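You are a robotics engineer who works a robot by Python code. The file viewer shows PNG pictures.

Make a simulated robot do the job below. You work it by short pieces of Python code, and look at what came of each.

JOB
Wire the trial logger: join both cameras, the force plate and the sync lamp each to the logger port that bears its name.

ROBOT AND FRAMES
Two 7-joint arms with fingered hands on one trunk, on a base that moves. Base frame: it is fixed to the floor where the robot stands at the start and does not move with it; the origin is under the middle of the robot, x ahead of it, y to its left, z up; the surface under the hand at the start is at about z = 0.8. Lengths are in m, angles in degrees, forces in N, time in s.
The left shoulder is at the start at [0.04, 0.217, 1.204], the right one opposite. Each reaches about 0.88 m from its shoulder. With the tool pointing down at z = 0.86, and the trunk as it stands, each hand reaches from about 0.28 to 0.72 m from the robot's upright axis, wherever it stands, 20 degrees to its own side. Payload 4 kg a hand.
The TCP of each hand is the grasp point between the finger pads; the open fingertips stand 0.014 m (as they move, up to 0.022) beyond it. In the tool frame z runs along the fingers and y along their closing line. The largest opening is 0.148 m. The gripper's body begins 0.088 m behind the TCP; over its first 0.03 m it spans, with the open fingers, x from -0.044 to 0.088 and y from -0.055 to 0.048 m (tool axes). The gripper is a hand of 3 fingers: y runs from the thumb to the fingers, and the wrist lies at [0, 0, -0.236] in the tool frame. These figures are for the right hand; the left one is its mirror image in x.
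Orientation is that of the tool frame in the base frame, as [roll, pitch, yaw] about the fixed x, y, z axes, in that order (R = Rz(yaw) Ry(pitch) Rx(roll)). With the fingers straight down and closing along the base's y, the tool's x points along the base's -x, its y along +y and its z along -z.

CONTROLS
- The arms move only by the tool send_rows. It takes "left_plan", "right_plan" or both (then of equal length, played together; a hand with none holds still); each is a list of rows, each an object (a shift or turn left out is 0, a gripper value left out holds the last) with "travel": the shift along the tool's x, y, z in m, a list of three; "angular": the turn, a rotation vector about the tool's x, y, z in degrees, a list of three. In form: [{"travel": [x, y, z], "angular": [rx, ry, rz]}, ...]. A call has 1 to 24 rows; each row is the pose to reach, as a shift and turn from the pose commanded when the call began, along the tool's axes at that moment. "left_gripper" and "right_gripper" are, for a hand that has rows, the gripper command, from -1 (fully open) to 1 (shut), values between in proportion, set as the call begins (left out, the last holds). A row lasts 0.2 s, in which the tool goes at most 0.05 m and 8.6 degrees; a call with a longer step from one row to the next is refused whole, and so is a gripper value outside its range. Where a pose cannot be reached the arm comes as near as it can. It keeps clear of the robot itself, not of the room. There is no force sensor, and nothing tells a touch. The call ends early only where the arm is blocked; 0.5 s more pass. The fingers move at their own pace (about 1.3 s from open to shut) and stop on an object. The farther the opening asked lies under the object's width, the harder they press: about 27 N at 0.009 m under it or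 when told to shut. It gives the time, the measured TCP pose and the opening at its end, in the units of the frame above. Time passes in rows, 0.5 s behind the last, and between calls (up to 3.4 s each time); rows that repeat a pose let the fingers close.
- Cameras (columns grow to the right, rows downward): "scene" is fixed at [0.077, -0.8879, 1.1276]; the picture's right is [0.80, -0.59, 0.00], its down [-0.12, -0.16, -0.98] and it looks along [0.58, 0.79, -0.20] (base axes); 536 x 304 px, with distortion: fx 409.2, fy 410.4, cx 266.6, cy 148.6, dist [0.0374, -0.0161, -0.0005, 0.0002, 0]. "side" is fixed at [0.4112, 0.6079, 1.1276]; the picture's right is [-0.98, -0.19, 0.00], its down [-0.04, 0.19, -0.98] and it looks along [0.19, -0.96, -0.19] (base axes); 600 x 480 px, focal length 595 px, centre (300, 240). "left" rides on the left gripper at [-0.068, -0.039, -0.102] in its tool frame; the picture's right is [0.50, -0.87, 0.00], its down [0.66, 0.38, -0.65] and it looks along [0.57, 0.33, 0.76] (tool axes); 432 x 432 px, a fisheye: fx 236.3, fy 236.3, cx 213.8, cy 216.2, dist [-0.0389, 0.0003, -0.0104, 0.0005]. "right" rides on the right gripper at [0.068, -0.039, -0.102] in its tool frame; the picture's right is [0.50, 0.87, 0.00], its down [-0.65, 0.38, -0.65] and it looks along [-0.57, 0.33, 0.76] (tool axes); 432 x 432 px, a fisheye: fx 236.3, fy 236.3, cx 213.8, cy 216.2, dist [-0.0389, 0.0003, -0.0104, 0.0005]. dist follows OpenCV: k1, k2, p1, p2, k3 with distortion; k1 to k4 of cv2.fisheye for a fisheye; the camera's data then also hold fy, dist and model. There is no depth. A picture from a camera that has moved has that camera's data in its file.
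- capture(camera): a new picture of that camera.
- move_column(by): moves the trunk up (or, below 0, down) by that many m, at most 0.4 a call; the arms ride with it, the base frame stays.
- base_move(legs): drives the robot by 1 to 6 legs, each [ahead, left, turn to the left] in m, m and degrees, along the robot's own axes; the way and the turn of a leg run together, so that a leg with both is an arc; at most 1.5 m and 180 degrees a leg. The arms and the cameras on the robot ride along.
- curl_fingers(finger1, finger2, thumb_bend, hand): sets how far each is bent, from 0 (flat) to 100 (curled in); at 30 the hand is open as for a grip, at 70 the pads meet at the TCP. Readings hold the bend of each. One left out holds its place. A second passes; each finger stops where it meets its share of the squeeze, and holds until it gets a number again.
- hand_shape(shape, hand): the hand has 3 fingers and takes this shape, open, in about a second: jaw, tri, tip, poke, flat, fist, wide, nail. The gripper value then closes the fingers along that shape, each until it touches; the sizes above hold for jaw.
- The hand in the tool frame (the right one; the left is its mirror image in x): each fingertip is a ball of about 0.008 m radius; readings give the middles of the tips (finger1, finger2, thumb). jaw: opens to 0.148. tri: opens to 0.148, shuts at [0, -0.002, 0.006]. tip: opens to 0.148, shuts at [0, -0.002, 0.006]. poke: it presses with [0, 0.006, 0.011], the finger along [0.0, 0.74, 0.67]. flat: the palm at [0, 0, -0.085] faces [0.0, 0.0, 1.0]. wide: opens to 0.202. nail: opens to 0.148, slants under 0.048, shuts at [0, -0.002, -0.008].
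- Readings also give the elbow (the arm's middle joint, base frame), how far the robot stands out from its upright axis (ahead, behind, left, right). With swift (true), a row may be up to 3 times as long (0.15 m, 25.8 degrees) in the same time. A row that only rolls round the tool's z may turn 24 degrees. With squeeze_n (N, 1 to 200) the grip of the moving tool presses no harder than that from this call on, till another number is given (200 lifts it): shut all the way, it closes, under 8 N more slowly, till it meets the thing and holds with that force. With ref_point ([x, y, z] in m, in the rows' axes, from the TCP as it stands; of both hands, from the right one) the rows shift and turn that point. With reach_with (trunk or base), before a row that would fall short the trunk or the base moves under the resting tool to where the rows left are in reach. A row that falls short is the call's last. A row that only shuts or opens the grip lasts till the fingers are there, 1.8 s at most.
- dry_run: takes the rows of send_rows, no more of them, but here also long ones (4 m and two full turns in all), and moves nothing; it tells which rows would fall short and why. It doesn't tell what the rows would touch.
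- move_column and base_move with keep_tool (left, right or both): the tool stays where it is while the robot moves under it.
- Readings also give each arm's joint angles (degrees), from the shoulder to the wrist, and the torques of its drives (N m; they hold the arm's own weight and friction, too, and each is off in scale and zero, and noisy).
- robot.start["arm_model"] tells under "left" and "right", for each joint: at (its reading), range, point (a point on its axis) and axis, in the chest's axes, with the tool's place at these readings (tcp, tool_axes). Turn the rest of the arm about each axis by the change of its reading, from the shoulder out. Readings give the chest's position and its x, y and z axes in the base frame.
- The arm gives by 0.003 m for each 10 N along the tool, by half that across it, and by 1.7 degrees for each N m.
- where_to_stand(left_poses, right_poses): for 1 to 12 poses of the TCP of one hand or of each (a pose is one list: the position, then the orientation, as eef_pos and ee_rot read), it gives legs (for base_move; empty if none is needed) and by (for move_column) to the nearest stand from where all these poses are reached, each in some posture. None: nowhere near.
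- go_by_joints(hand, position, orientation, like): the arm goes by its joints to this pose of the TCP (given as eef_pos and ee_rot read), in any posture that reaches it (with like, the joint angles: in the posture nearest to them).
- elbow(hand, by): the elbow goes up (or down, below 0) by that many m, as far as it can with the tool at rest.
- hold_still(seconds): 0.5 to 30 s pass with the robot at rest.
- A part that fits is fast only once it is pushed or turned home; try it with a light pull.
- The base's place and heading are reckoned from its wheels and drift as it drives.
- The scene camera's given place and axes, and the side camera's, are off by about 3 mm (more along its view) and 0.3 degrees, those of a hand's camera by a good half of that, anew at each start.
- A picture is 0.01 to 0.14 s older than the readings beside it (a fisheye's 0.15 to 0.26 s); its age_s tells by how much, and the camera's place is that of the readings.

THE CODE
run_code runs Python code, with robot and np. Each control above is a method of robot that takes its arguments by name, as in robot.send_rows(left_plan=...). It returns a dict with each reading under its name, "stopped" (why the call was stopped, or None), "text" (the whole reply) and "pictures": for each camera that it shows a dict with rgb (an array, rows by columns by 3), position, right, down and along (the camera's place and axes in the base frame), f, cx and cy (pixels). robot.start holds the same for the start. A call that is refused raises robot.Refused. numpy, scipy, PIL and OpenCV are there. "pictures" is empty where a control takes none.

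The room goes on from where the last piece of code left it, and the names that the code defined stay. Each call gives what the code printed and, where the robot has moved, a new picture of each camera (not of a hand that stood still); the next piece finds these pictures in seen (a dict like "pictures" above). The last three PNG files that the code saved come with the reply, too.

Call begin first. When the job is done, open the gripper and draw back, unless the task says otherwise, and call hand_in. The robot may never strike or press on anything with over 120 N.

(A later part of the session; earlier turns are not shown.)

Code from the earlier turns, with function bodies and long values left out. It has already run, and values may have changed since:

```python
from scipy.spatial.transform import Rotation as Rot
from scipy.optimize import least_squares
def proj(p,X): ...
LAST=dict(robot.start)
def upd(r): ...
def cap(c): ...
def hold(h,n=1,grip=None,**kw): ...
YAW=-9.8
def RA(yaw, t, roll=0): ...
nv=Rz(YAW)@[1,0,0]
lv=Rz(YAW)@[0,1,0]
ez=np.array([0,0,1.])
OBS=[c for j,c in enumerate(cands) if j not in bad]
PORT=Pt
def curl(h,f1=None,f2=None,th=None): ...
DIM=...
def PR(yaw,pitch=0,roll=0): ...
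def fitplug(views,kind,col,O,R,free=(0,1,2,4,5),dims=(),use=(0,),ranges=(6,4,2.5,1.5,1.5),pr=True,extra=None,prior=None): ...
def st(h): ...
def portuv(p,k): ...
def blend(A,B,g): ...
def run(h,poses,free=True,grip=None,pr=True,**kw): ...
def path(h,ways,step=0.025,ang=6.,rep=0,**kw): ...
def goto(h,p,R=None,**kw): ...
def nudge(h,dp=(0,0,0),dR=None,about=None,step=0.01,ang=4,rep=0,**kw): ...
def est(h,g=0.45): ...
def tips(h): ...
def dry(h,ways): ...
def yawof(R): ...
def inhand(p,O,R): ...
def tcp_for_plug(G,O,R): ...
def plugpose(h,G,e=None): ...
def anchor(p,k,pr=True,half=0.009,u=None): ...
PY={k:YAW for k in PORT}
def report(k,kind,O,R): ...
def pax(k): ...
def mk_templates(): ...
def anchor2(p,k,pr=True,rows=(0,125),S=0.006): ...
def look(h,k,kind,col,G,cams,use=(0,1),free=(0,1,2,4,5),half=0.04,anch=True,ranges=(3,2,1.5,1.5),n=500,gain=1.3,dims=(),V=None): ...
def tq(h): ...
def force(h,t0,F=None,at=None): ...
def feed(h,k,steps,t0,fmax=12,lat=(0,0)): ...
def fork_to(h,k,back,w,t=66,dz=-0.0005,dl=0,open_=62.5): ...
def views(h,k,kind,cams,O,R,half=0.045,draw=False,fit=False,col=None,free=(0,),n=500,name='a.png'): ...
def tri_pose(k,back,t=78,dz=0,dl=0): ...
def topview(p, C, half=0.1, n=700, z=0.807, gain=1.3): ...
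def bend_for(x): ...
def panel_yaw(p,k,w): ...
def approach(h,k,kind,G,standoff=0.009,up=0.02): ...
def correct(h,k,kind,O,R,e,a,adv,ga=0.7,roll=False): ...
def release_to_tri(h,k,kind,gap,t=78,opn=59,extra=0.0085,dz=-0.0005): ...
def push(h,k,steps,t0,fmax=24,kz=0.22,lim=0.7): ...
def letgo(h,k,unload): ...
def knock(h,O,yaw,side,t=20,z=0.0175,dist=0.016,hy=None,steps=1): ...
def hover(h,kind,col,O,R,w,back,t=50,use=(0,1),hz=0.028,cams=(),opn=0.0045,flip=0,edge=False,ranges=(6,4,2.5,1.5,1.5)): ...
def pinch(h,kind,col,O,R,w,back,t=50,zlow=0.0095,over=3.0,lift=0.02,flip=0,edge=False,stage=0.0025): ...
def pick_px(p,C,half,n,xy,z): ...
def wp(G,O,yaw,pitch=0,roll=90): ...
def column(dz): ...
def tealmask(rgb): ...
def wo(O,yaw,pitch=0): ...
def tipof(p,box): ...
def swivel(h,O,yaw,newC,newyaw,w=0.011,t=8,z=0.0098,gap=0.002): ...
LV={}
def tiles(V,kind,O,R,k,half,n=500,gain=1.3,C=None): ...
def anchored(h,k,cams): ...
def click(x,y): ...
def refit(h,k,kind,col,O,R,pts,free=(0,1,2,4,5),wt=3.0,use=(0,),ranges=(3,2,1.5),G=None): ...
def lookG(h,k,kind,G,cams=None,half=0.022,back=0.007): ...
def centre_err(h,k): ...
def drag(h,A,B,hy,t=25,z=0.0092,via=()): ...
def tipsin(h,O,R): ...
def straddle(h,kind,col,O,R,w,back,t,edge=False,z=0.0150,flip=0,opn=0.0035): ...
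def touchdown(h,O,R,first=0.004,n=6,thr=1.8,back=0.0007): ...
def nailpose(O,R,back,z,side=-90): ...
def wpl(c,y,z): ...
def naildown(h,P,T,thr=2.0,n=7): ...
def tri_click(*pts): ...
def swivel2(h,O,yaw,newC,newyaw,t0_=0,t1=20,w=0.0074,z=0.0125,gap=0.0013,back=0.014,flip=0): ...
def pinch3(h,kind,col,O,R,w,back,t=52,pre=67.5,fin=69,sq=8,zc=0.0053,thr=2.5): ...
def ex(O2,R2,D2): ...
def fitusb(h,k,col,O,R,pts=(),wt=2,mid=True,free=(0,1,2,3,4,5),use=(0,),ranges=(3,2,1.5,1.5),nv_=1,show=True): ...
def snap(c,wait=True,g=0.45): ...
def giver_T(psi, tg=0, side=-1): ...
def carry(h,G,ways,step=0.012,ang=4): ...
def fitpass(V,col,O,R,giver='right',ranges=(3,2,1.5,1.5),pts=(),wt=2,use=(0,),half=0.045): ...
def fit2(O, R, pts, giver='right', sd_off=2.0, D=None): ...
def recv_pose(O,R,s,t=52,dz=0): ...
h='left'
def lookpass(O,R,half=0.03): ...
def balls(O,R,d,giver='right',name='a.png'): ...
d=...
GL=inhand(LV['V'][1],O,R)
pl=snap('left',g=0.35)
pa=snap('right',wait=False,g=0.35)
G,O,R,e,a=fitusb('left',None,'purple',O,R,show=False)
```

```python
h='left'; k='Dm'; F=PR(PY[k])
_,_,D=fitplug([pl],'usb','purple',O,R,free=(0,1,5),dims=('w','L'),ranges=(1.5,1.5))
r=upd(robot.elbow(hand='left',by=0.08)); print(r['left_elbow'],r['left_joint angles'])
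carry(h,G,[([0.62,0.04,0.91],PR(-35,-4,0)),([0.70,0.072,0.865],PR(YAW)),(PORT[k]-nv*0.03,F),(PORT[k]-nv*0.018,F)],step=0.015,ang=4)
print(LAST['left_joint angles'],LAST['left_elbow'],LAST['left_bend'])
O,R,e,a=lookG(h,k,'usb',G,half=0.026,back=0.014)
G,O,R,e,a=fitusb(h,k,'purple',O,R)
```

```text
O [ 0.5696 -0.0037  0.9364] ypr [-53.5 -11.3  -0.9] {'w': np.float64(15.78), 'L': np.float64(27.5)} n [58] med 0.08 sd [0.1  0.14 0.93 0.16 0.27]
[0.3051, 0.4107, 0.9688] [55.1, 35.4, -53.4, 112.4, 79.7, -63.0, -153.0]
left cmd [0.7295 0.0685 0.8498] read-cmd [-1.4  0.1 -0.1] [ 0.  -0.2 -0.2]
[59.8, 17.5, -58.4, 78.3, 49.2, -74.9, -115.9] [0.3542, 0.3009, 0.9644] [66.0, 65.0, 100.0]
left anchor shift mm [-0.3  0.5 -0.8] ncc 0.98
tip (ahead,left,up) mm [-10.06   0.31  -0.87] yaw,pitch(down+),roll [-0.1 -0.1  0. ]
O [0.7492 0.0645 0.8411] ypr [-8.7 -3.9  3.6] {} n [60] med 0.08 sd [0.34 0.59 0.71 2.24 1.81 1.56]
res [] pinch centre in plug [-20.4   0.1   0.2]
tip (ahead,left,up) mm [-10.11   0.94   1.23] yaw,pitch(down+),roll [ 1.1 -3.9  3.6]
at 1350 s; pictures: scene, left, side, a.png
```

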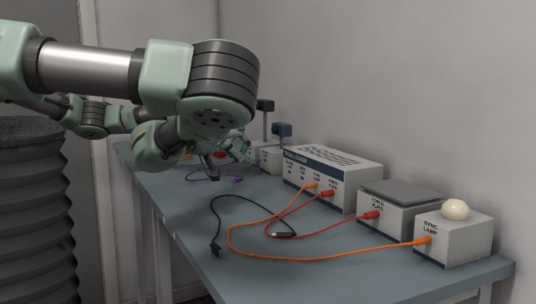

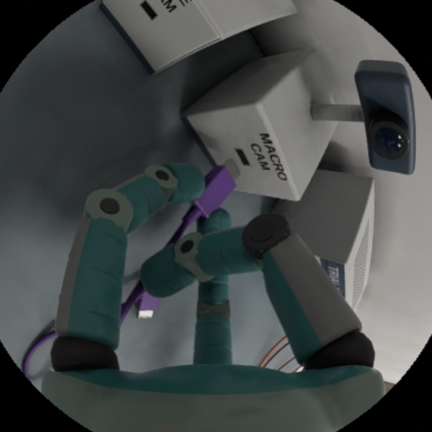

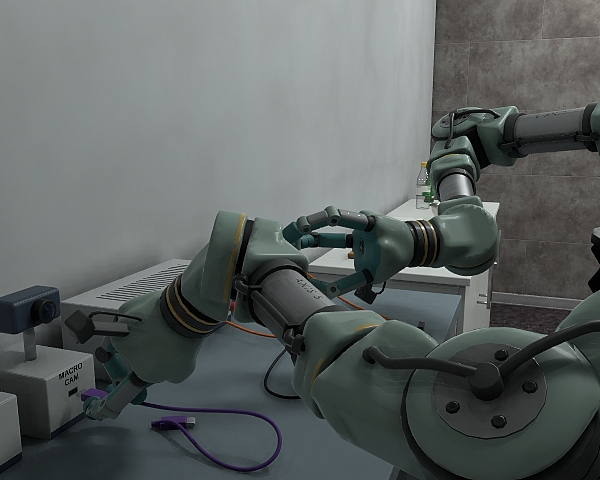

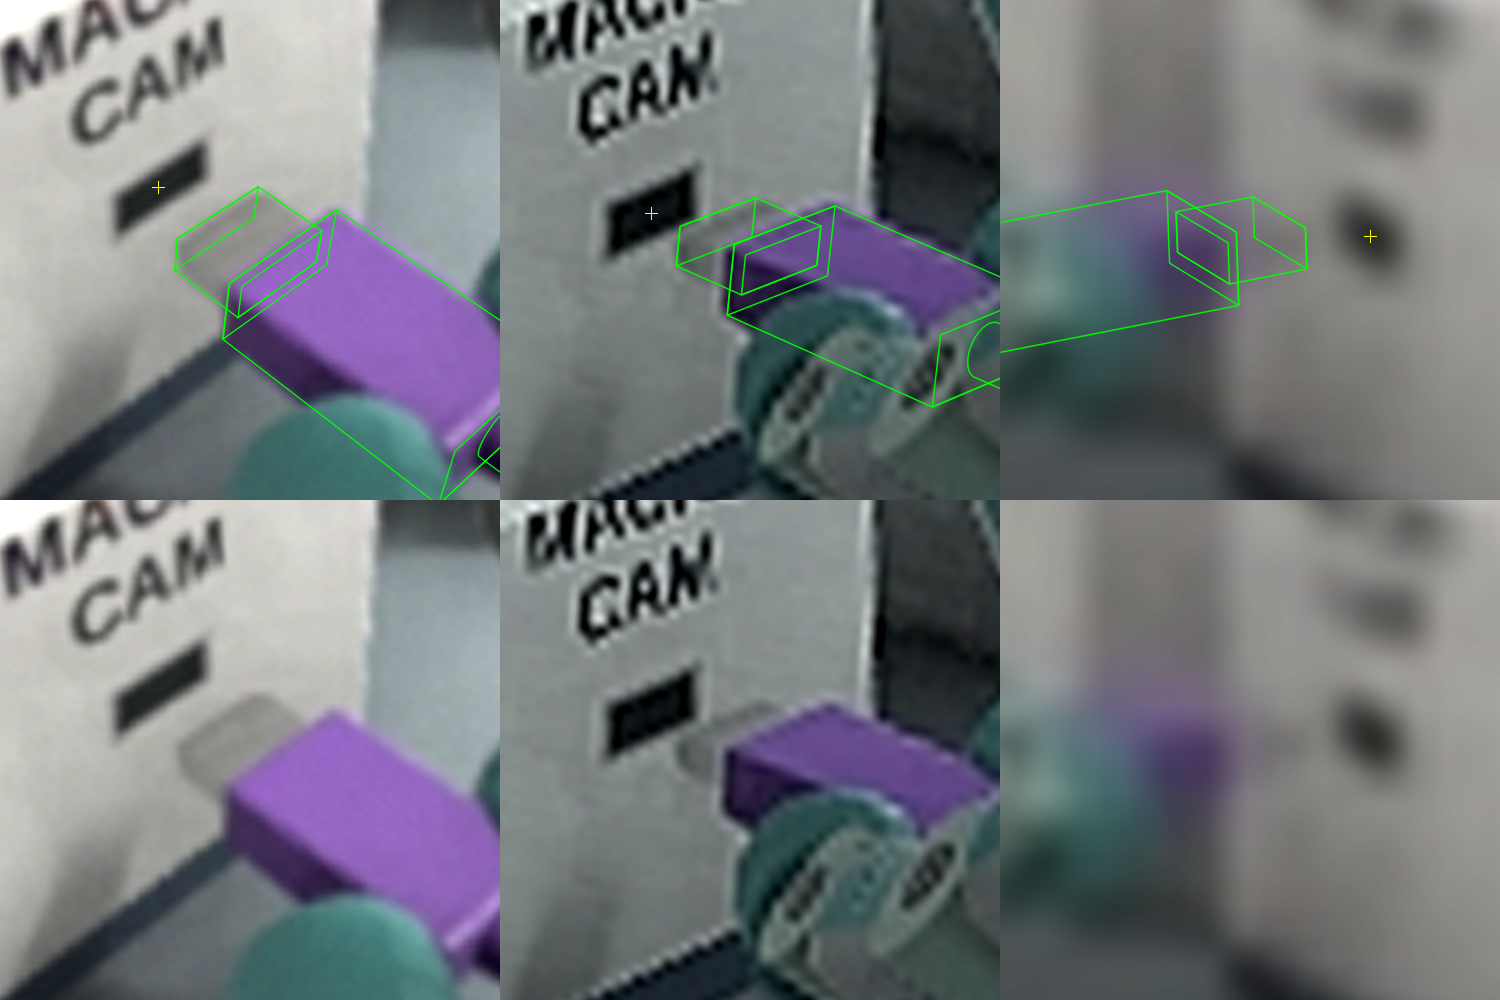

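```python
G,O,R,e,a=fitusb(h,k,'purple',O,R,nv_=2,pts=[((335,708),(0,-8,4)),((226,786),(0,8,4)),((224,838),(0,8,-4)),((828,702),(0,-8,4)),((724,748),(0,8,4)),((726,813),(0,8,-4))],wt=1,ranges=(2,1.5,1.5))
```

```text
O [0.7491 0.0649 0.8415] ypr [-8.  -4.6  3.4] {} n [60, 21] med 0.14 sd [0.18 0.29 0.31 1.4  1.2  0.91]
res [-0.  -0.   0.4  0.5 -0.2 -0.4  0.5  0.   1.  -0.7  0.   0. ] pinch centre in plug [-20.2  -0.    0. ]
tip (ahead,left,up) mm [-10.29   1.4    1.74] yaw,pitch(down+),roll [ 1.8 -4.6  3.4]
at 1350 s; pictures: a.png
```

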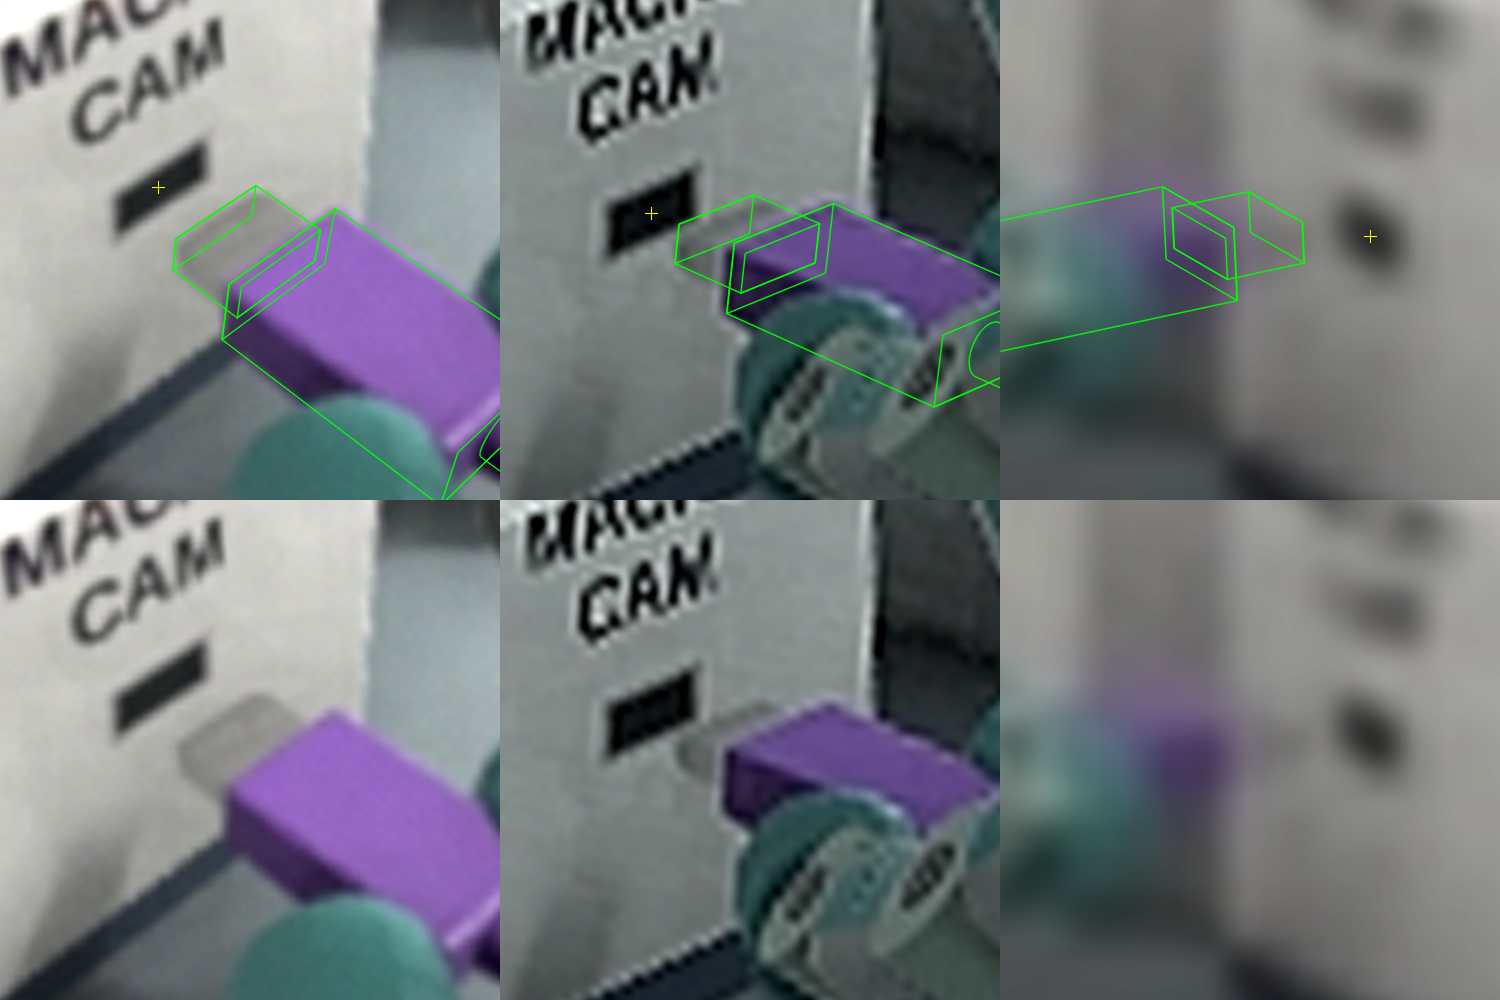

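```python
correct(h,k,'usb',O,R,np.array([0,0.0012,0.0014]),np.array([1.3,-4.0,2.0]),0.007,ga=0.8,roll=True)
O,R,e,a=lookG(h,k,'usb',G,half=0.022,back=0.01)
G,O,R,e,a=fitusb(h,k,'purple',O,R,nv_=2,ranges=(2,1.5,1.5))
```

```text
left cmd [0.7368 0.0668 0.85  ] read-cmd [-0.6 -0.5  1.6] [0.  0.2 0.1]
left anchor shift mm [-0.6  0.5 -0.9] ncc 0.97
tip (ahead,left,up) mm [-3.19  0.1   0.71] yaw,pitch(down+),roll [ 0.9 -1.3  1.8]
O [0.756  0.0625 0.841 ] ypr [-9.  -1.1  2.1] {} n [60, 22] med 0.08 sd [0.19 0.31 0.32 1.47 1.32 1.  ]
res [] pinch centre in plug [-20.3  -0.   -0. ]
tip (ahead,left,up) mm [-3.11  0.08  0.65] yaw,pitch(down+),roll [ 0.8 -1.1  2.1]
at 1351 s; pictures: scene, left, side, a.png
```

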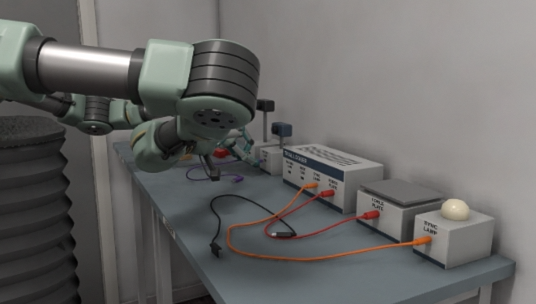

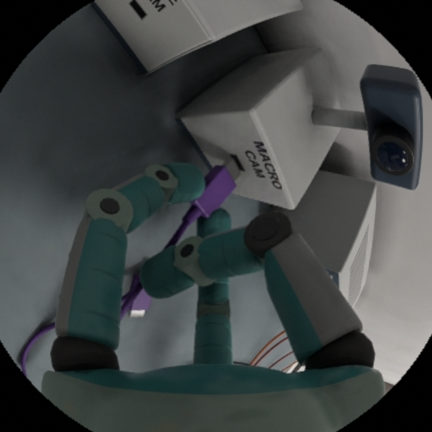

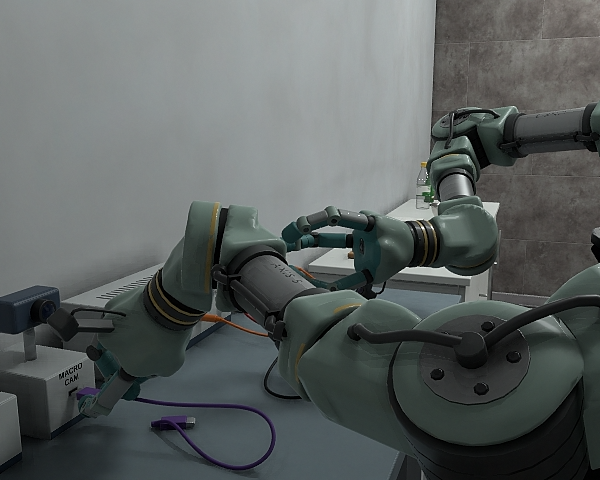

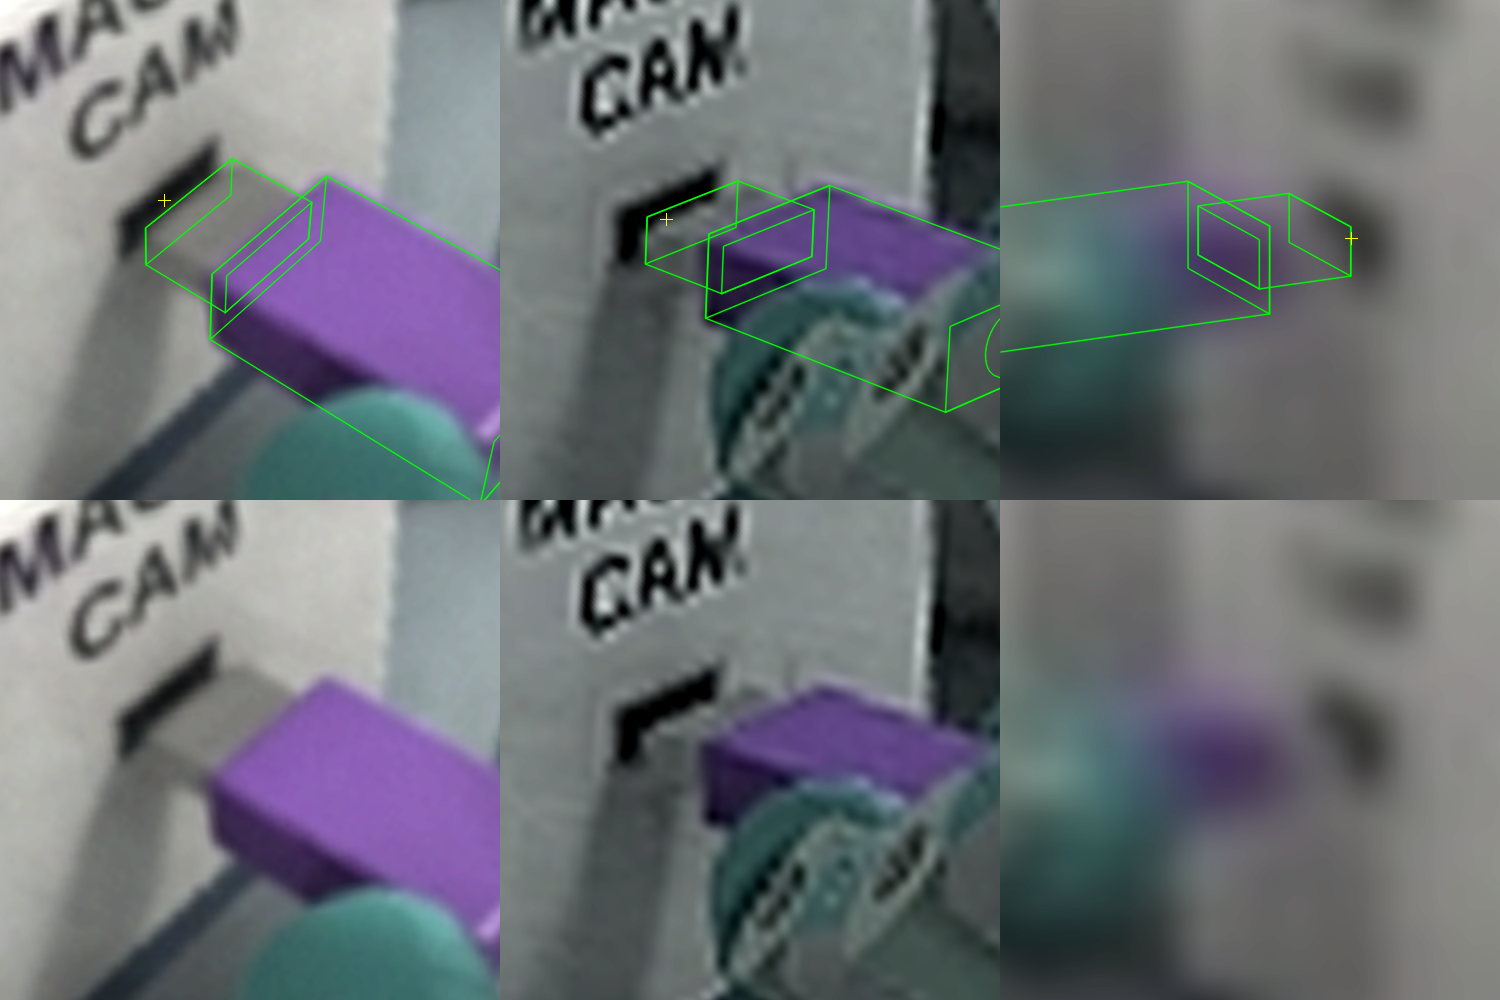

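```python
t0=tq(h)
feed(h,k,[1.5,1.5],t0,fmax=6,lat=(0,-0.2))
feed(h,k,[1.2,1.2,1.2,1.2],t0,fmax=6)
O,R,e,a=lookG(h,k,'usb',G,half=0.022,back=0.01)
G,O,R,e,a=fitusb(h,k,'purple',O,R,nv_=2,ranges=(3,2,1.5,1.5))
```

```text
fed 1.5 F [-1.  -0.1 -0.2] read-cmd [ 0.3 -1.  -0.9] [67.0, 66.0, 100.0]
fed 3.0 F [-3.   0.3  0.6] read-cmd [ 0.6 -0.6  0.2] [67.0, 66.0, 100.0]
fed 1.2 F [-4.   0.6  0.3] read-cmd [ 0.4  0.4 -0.7] [67.0, 66.0, 100.0]
fed 2.4 F [-3.1  0.3 -0.1] read-cmd [-0.6  0.4 -0.9] [67.0, 66.0, 100.0]
fed 3.6 F [-4.9  1.   0.2] read-cmd [-0.6  1.1 -0.6] [67.0, 66.0, 100.0]
fed 4.8 F [-5.8  0.9  0. ] read-cmd [-0.8 -0.3 -1.9] [67.0, 66.0, 100.0]
left anchor shift mm [-0.7  0.7 -1.2] ncc 0.97
tip (ahead,left,up) mm [ 4.53  0.31 -1.  ] yaw,pitch(down+),roll [ 0.8 -1.   2.1]
O [0.7611 0.055  0.8385] ypr [-27.    3.7  -0.9] {} n [29, 20] med 0.10 sd [0.43 0.29 0.35 3.16 1.95 1.09]
res [] pinch centre in plug [-21.3   0.1  -1.3]
tip (ahead,left,up) mm [ 2.83 -9.25 -2.56] yaw,pitch(down+),roll [-17.2   3.7  -0.9]
at 1357 s; pictures: scene, left, side, a.png
```

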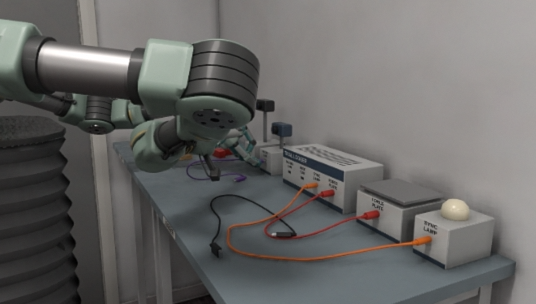

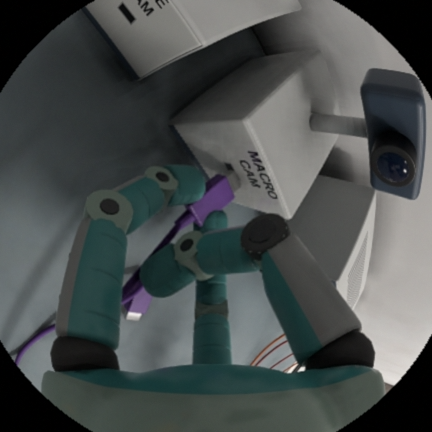

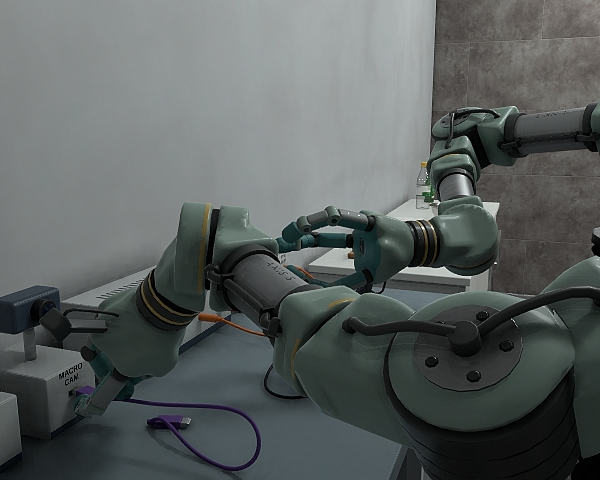

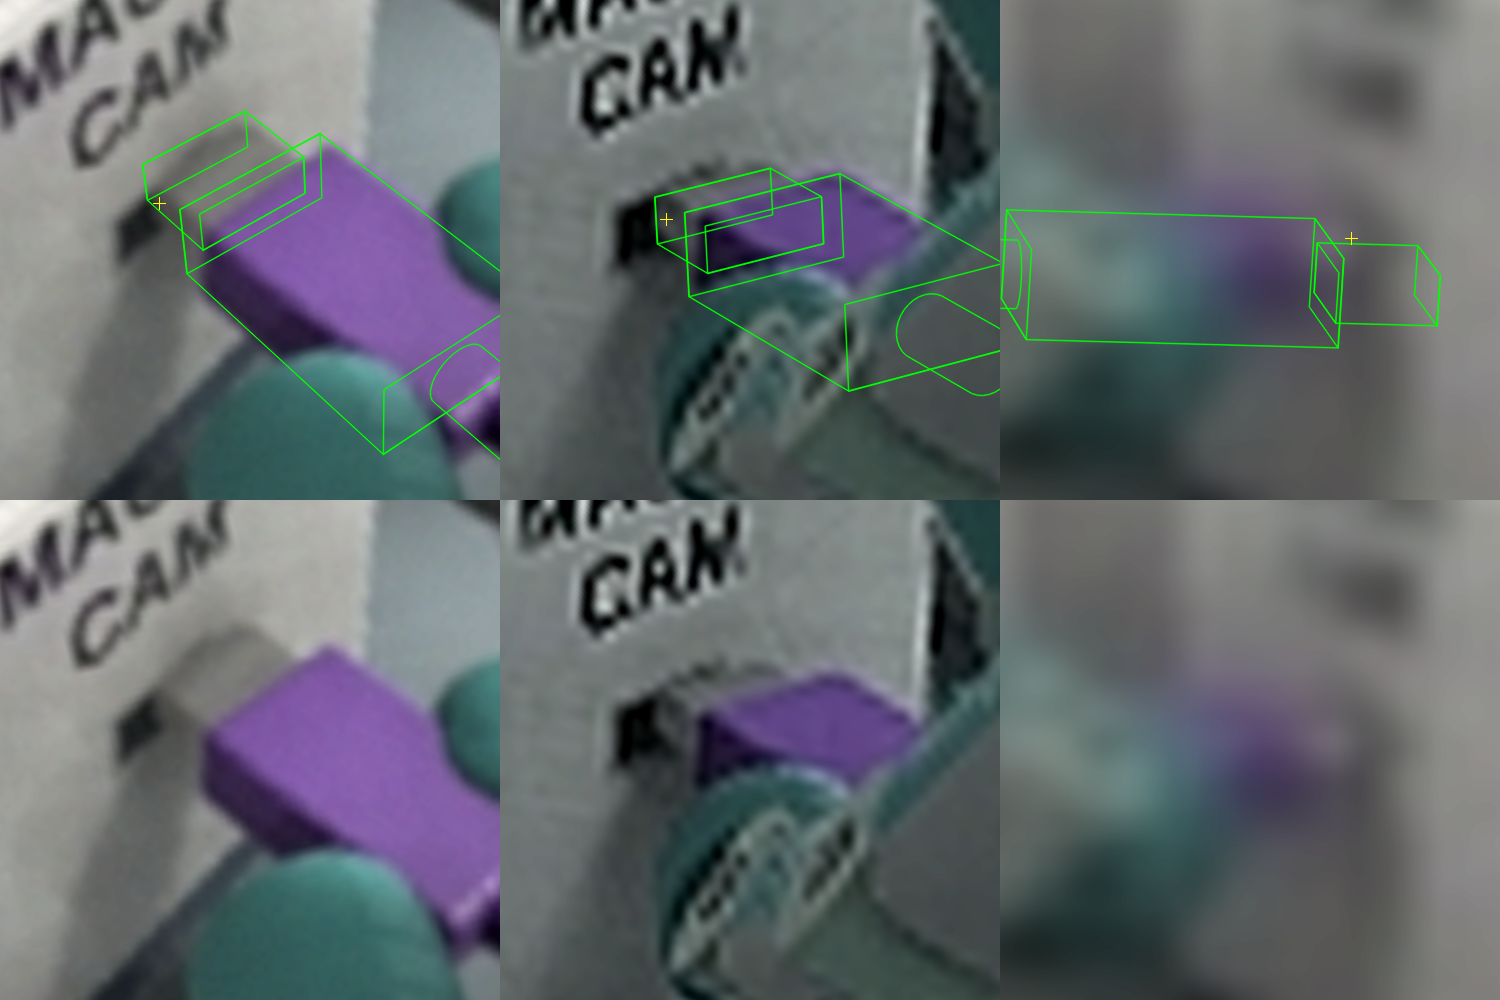

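```python
def fitc(h,k,O,R,pts,touch=None,mid=1.0,col=None,show=True,free_cam=False):
    V=LV['V']; ob=[(click(*xy),np.array(m,float)*1e-3) for xy,m in pts]; Pt,Tt=V[0]['tcp']; c=Pt+Tt@np.array(LAST[h+'_fingertips'][:2]).mean(0); F=PR(PY[k]) if k else None
    def app(x): return O+x[:3]*1e-3,R@Rot.from_rotvec(x[3:6],degrees=True).as_matrix()
    def res(x):
        O2,R2=app(x); r=[(proj(V[i],O2+R2@m)[0]-u)/0.5 for (i,u),m in ob]+[[(c-O2)@R2[:,1]*1000*mid],x*0.01]
        if touch is not None: r.append([(max((O2+R2@np.array([DIM['usb']['pl'],s*0.005,0])-PORT[k])@F[:,0] for s in(-1,1))*1000-touch)*3])
        return np.concatenate(r)
    s=least_squares(res,np.zeros(6),loss='soft_l1'); O2,R2=app(s.x)
    print('res px',np.round(s.fun[:2*len(ob)]*0.5,1),'pinch in plug',np.round((c-O2)@R2*1000,1),'sd',np.round(np.sqrt(np.diag(np.linalg.inv(s.jac.T@s.jac))),1))
    e,a=report(k,'usb',O2,R2) if k else (None,None)
    if show: tiles(V,'usb',O2,R2,k,LV['half'],LV['n'],C=LV['C'],gain=1.6)
    return inhand(V[0],O2,R2),O2,R2,e,a
pts=[((330,645),(0,-8,4)),((203,738),(0,8,4)),((204,789),(0,8,-4)),((450,917),(-27.5,8,4)),((834,671),(0,-8,4)),((696,713),(0,8,4))]
O0=PORT[k]-nv*0.009-lv*0.003
_=fitc(h,k,O0,PR(YAW-8),pts,mid=1.0,show=False)
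_=fitc(h,k,O0,PR(YAW-8),pts,mid=0.0,show=False)
G1,O,R,e,a=fitc(h,k,O0,PR(YAW-8),pts,mid=0.0,touch=0)
print([o for o in OBS if o[1]=='Dm'])
```

```text
res px [ 0.1 -0.1  0.5 -0.1 -1.2 -0.4 -0.1 -0.   0.7 -0.3  0.4  0. ] pinch in plug [-17.2   0.6  -2. ] sd [0.5 0.8 0.7 1.8 1.8 0.8]
tip (ahead,left,up) mm [-0.39 -5.2   0.23] yaw,pitch(down+),roll [-9.5 -0.3 -0.2]
res px [ 0.2 -0.1  0.6 -0.  -1.  -0.4 -0.1  0.   0.8 -0.2  0.4  0.2] pinch in plug [-17.5   1.   -1.5] sd [0.5 0.9 0.8 1.9 1.9 0.9]
tip (ahead,left,up) mm [-0.14 -5.49  0.02] yaw,pitch(down+),roll [-9.3 -0.9 -0.3]
res px [ 0.1  0.   0.3 -0.2 -1.5 -0.3 -0.1  0.1  0.7 -0.4  0.3 -0. ] pinch in plug [-16.8   0.4  -2.4] sd [0.3 0.5 0.5 1.7 1.3 0.7]
tip (ahead,left,up) mm [-0.68 -4.95  0.4 ] yaw,pitch(down+),roll [-9.7  0.4 -0.6]
[(3, 'Dm', array([284.9457, 264.334 ])), (11, 'Dm', array([207.0326, 152.6235])), (13, 'Dm', array([166.6471, 113.4964])), (15, 'Dm', array([219.4162, 109.5333])), (16, 'Dm', array([264.5495, 159.8152])), (17, 'Dm', array([ 72.5973, 391.3138]))]
at 1357 s; pictures: a.png
```

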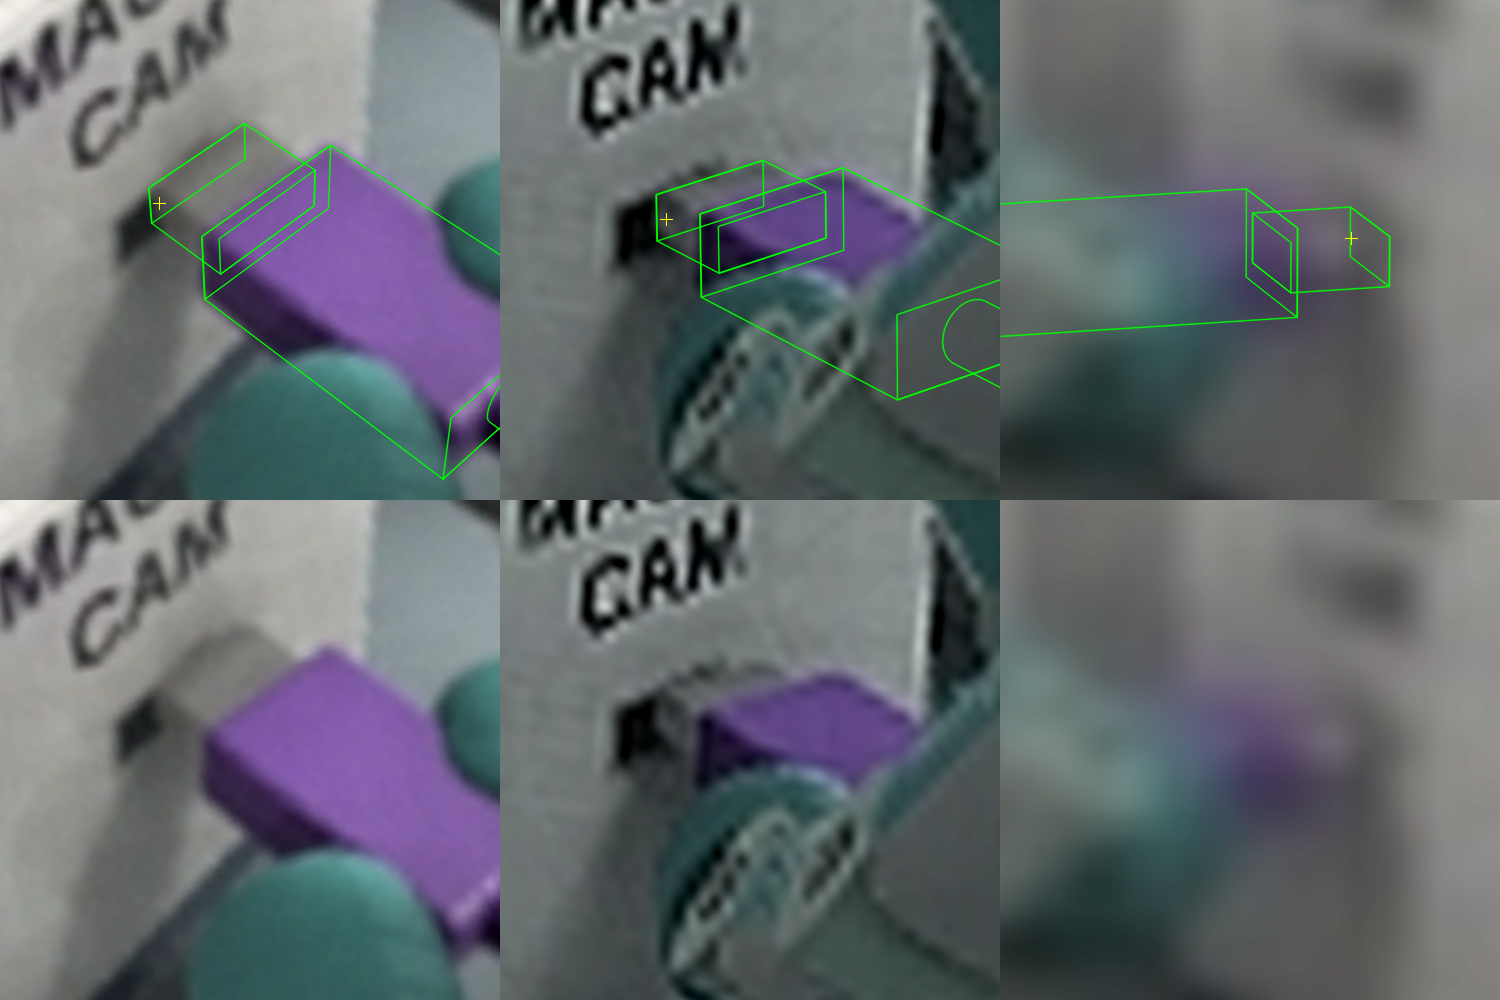

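```python
nudge(h,-nv*0.0045+lv*0.001,free=False,step=0.002)
O,R,e,a=lookG(h,k,'usb',G1,half=0.022,back=0.01)
G,O,R,e,a=fitusb(h,k,'purple',O,R,nv_=2,ranges=(3,2,1.5,1.5)); print(LAST['left_fingertips'],LAST['left_joint angles'],LAST['left_elbow'])
```

```text
left cmd [0.7402 0.0672 0.8496] read-cmd [ 1.4 -1.4  0.1] [-0.   0.1 -0.1]
left anchor shift mm [-0.3  0.5 -0.8] ncc 0.96
tip (ahead,left,up) mm [-4.52 -3.69  0.98] yaw,pitch(down+),roll [-9.7  0.3 -0.6]
O [0.7553 0.0609 0.8421] ypr [-13.3  -5.9   3.3] {} n [51, 18] med 0.17 sd [0.29 0.42 0.43 2.01 2.62 1.63]
res [] pinch centre in plug [-17.2   1.8  -0.7]
tip (ahead,left,up) mm [-3.58 -2.22  2.5 ] yaw,pitch(down+),roll [-3.5 -5.9  3.3]
[[-0.0117, 0.0057, 0.0057], [0.0131, 0.0076, 0.0059], [-0.0004, 0.028, -0.0382]] [62.4, 15.8, -58.2, 71.7, 55.1, -73.4, -120.9] [0.3653, 0.2906, 0.9762]
at 1362 s; pictures: scene, left, side, a.png
```

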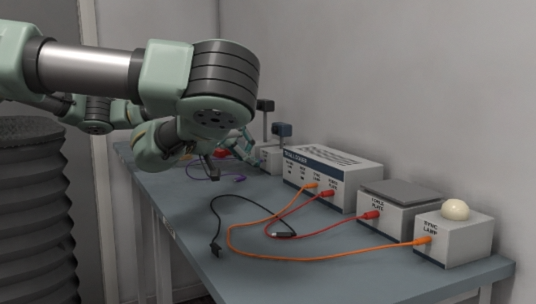

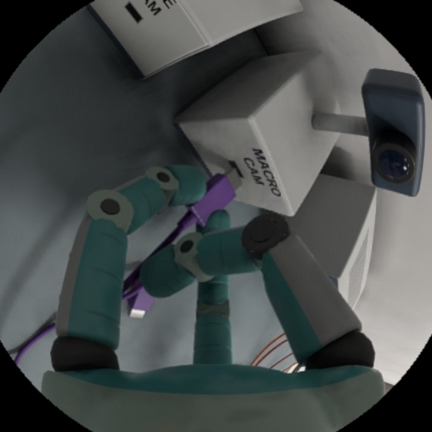

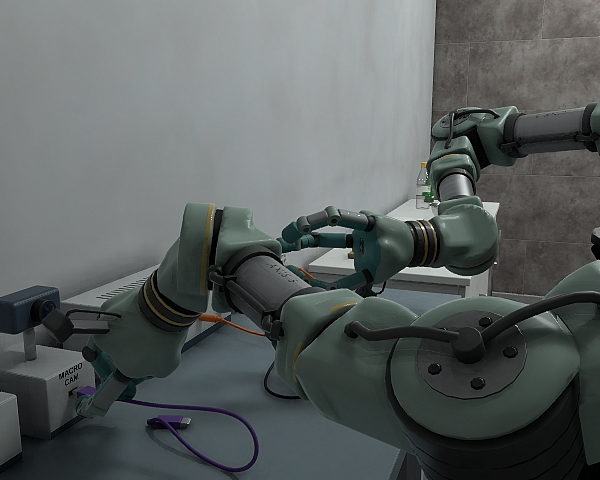

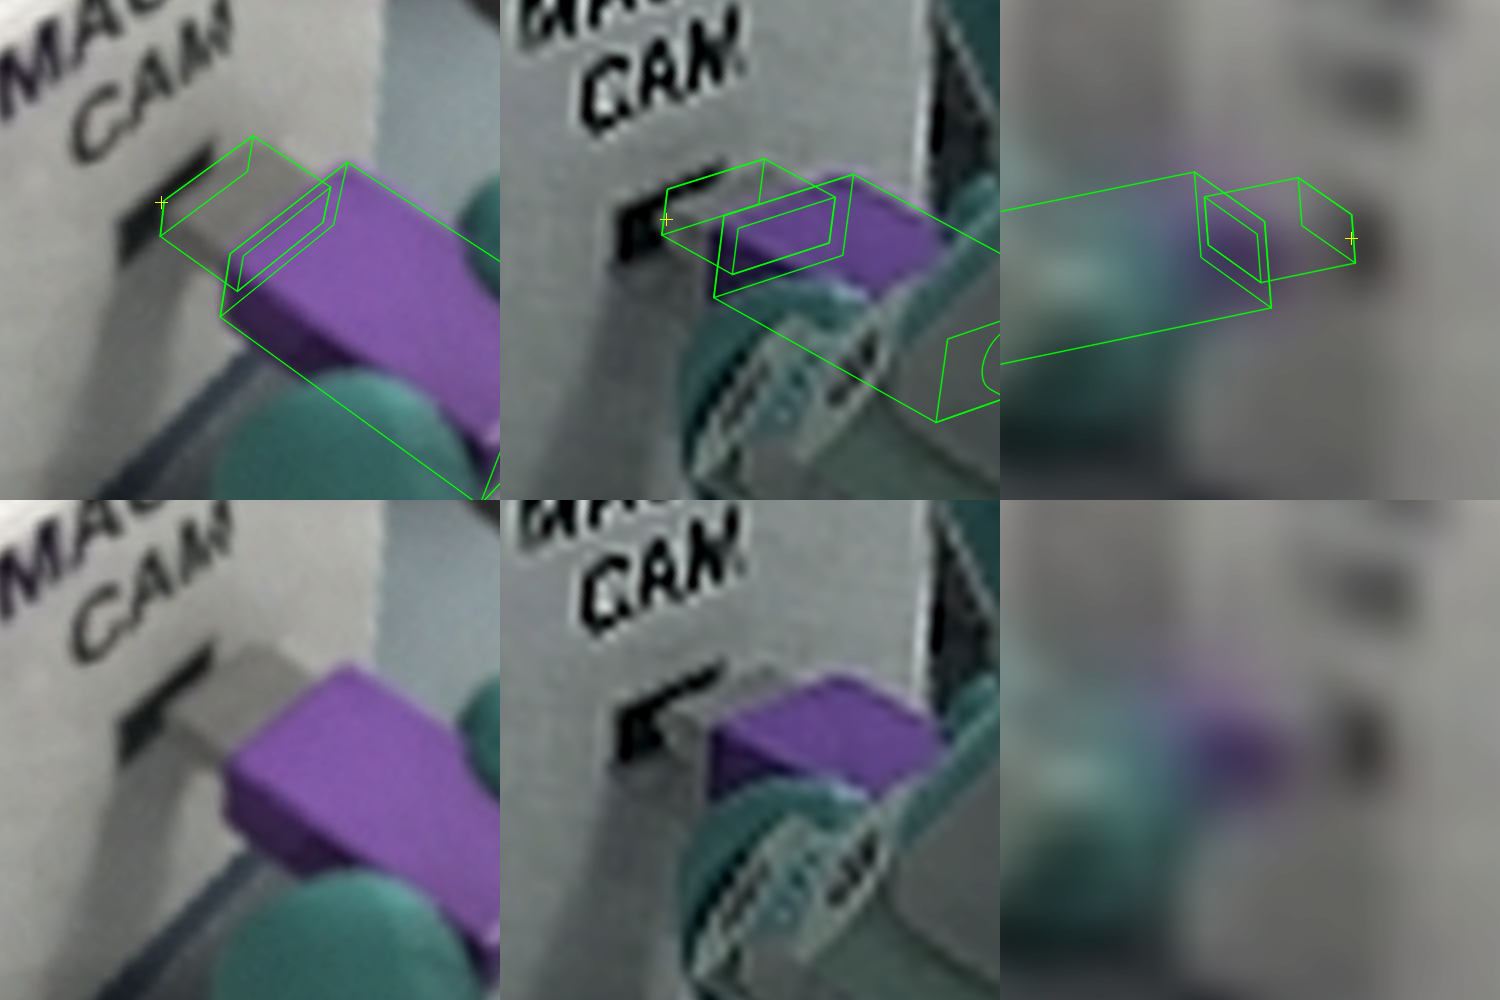

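```python
W=[(np.array([0.60,-0.10,0.95]),RA(25,70,45)),(np.array([0.66,-0.075,0.90]),RA(20,58)),(np.array([0.69,-0.055,0.875]),RA(20,58))]
r=dry('right',W)
if 'every row' in r['text']:
    path('right',W,step=0.025); print(LAST['right_joint angles'],LAST['right_elbow'])
    def lookS(h,k,G,cams=('side','right'),half=0.022,back=0.01):
        V=anchored(h,k,[h]+list(cams)); O,R=plugpose(h,G,V[0]['tcp']); tiles(V,'usb',O,R,k,half,C=PORT[k]-back*nv,gain=1.6); return O,R
    O,R=lookS(h,k,G)
```

```text
every row is in reach
right cmd [ 0.6898 -0.055   0.8749] read-cmd [-1.3 -0.1 -0.4] [ 0.  -0.1 -0.3]
[97.6, 21.0, -128.1, 95.0, 27.2, -48.3, -57.7] [0.3881, -0.3203, 1.1607]
left anchor shift mm [ 0.1  0.9 -1. ] ncc 0.97
right label not matched 0.14888752
at 1371 s; pictures: scene, right, side, a.png
```

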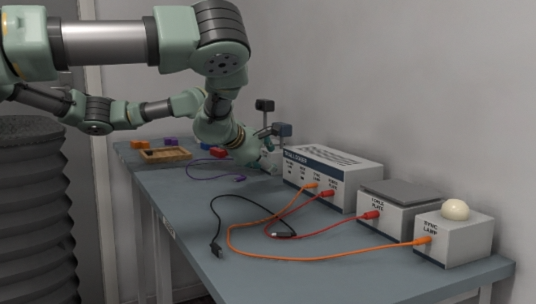

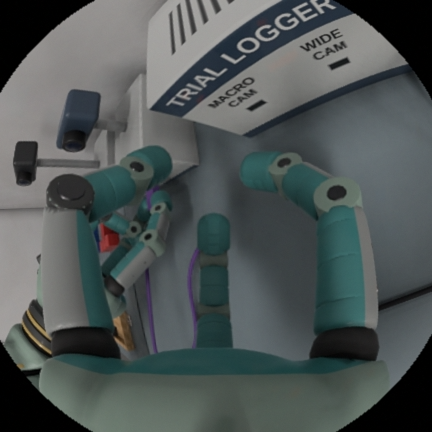

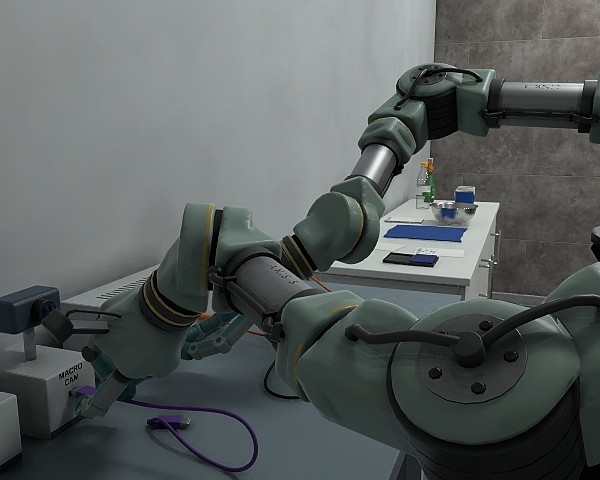

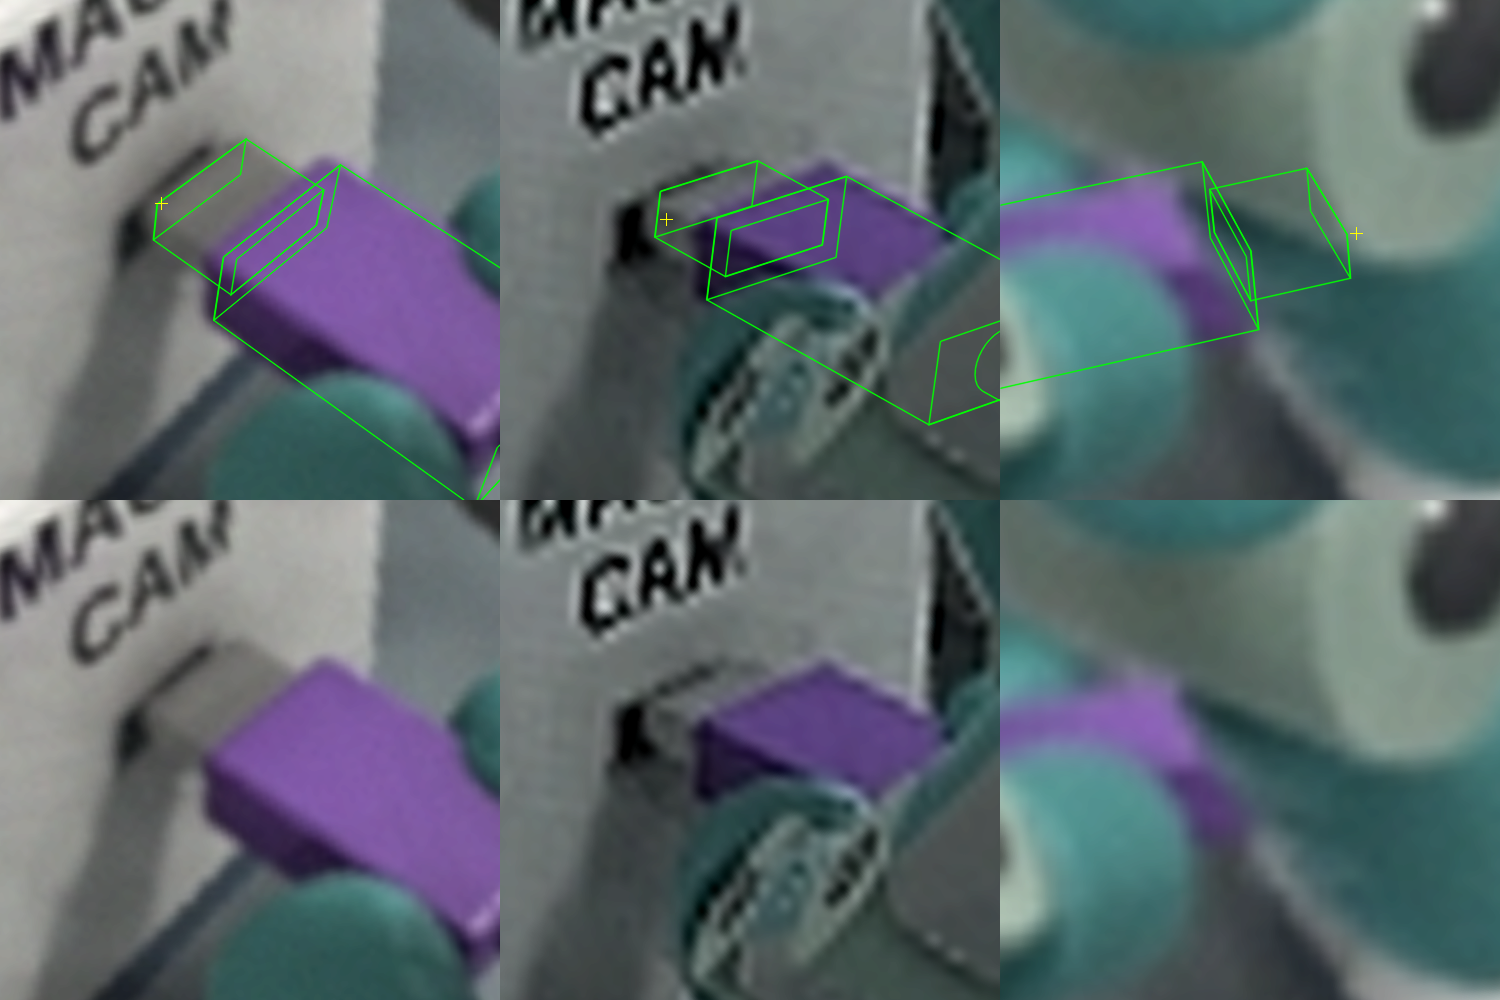

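```python
curl('right',None,None,38)
O,R=lookS(h,k,G); print(LAST['left_fingertips'],LAST['left_bend'])
```

```text
bend [61.0, 61.0, 40.0] tips [[0.0204, 0.0115, 0.0065], [-0.0207, 0.0123, 0.0052], [0.0001, -0.0686, 0.0051]] w 0.0678
left anchor shift mm [ 0.   0.8 -0.9] ncc 0.97
right anchor shift mm [-1.6  1.3  0.6] ncc 0.61
[[-0.0117, 0.0057, 0.0057], [0.0131, 0.0076, 0.0059], [-0.0006, 0.0277, -0.0369]] [67.0, 66.0, 100.0]
at 1378 s; pictures: scene, right, side, a.png
```

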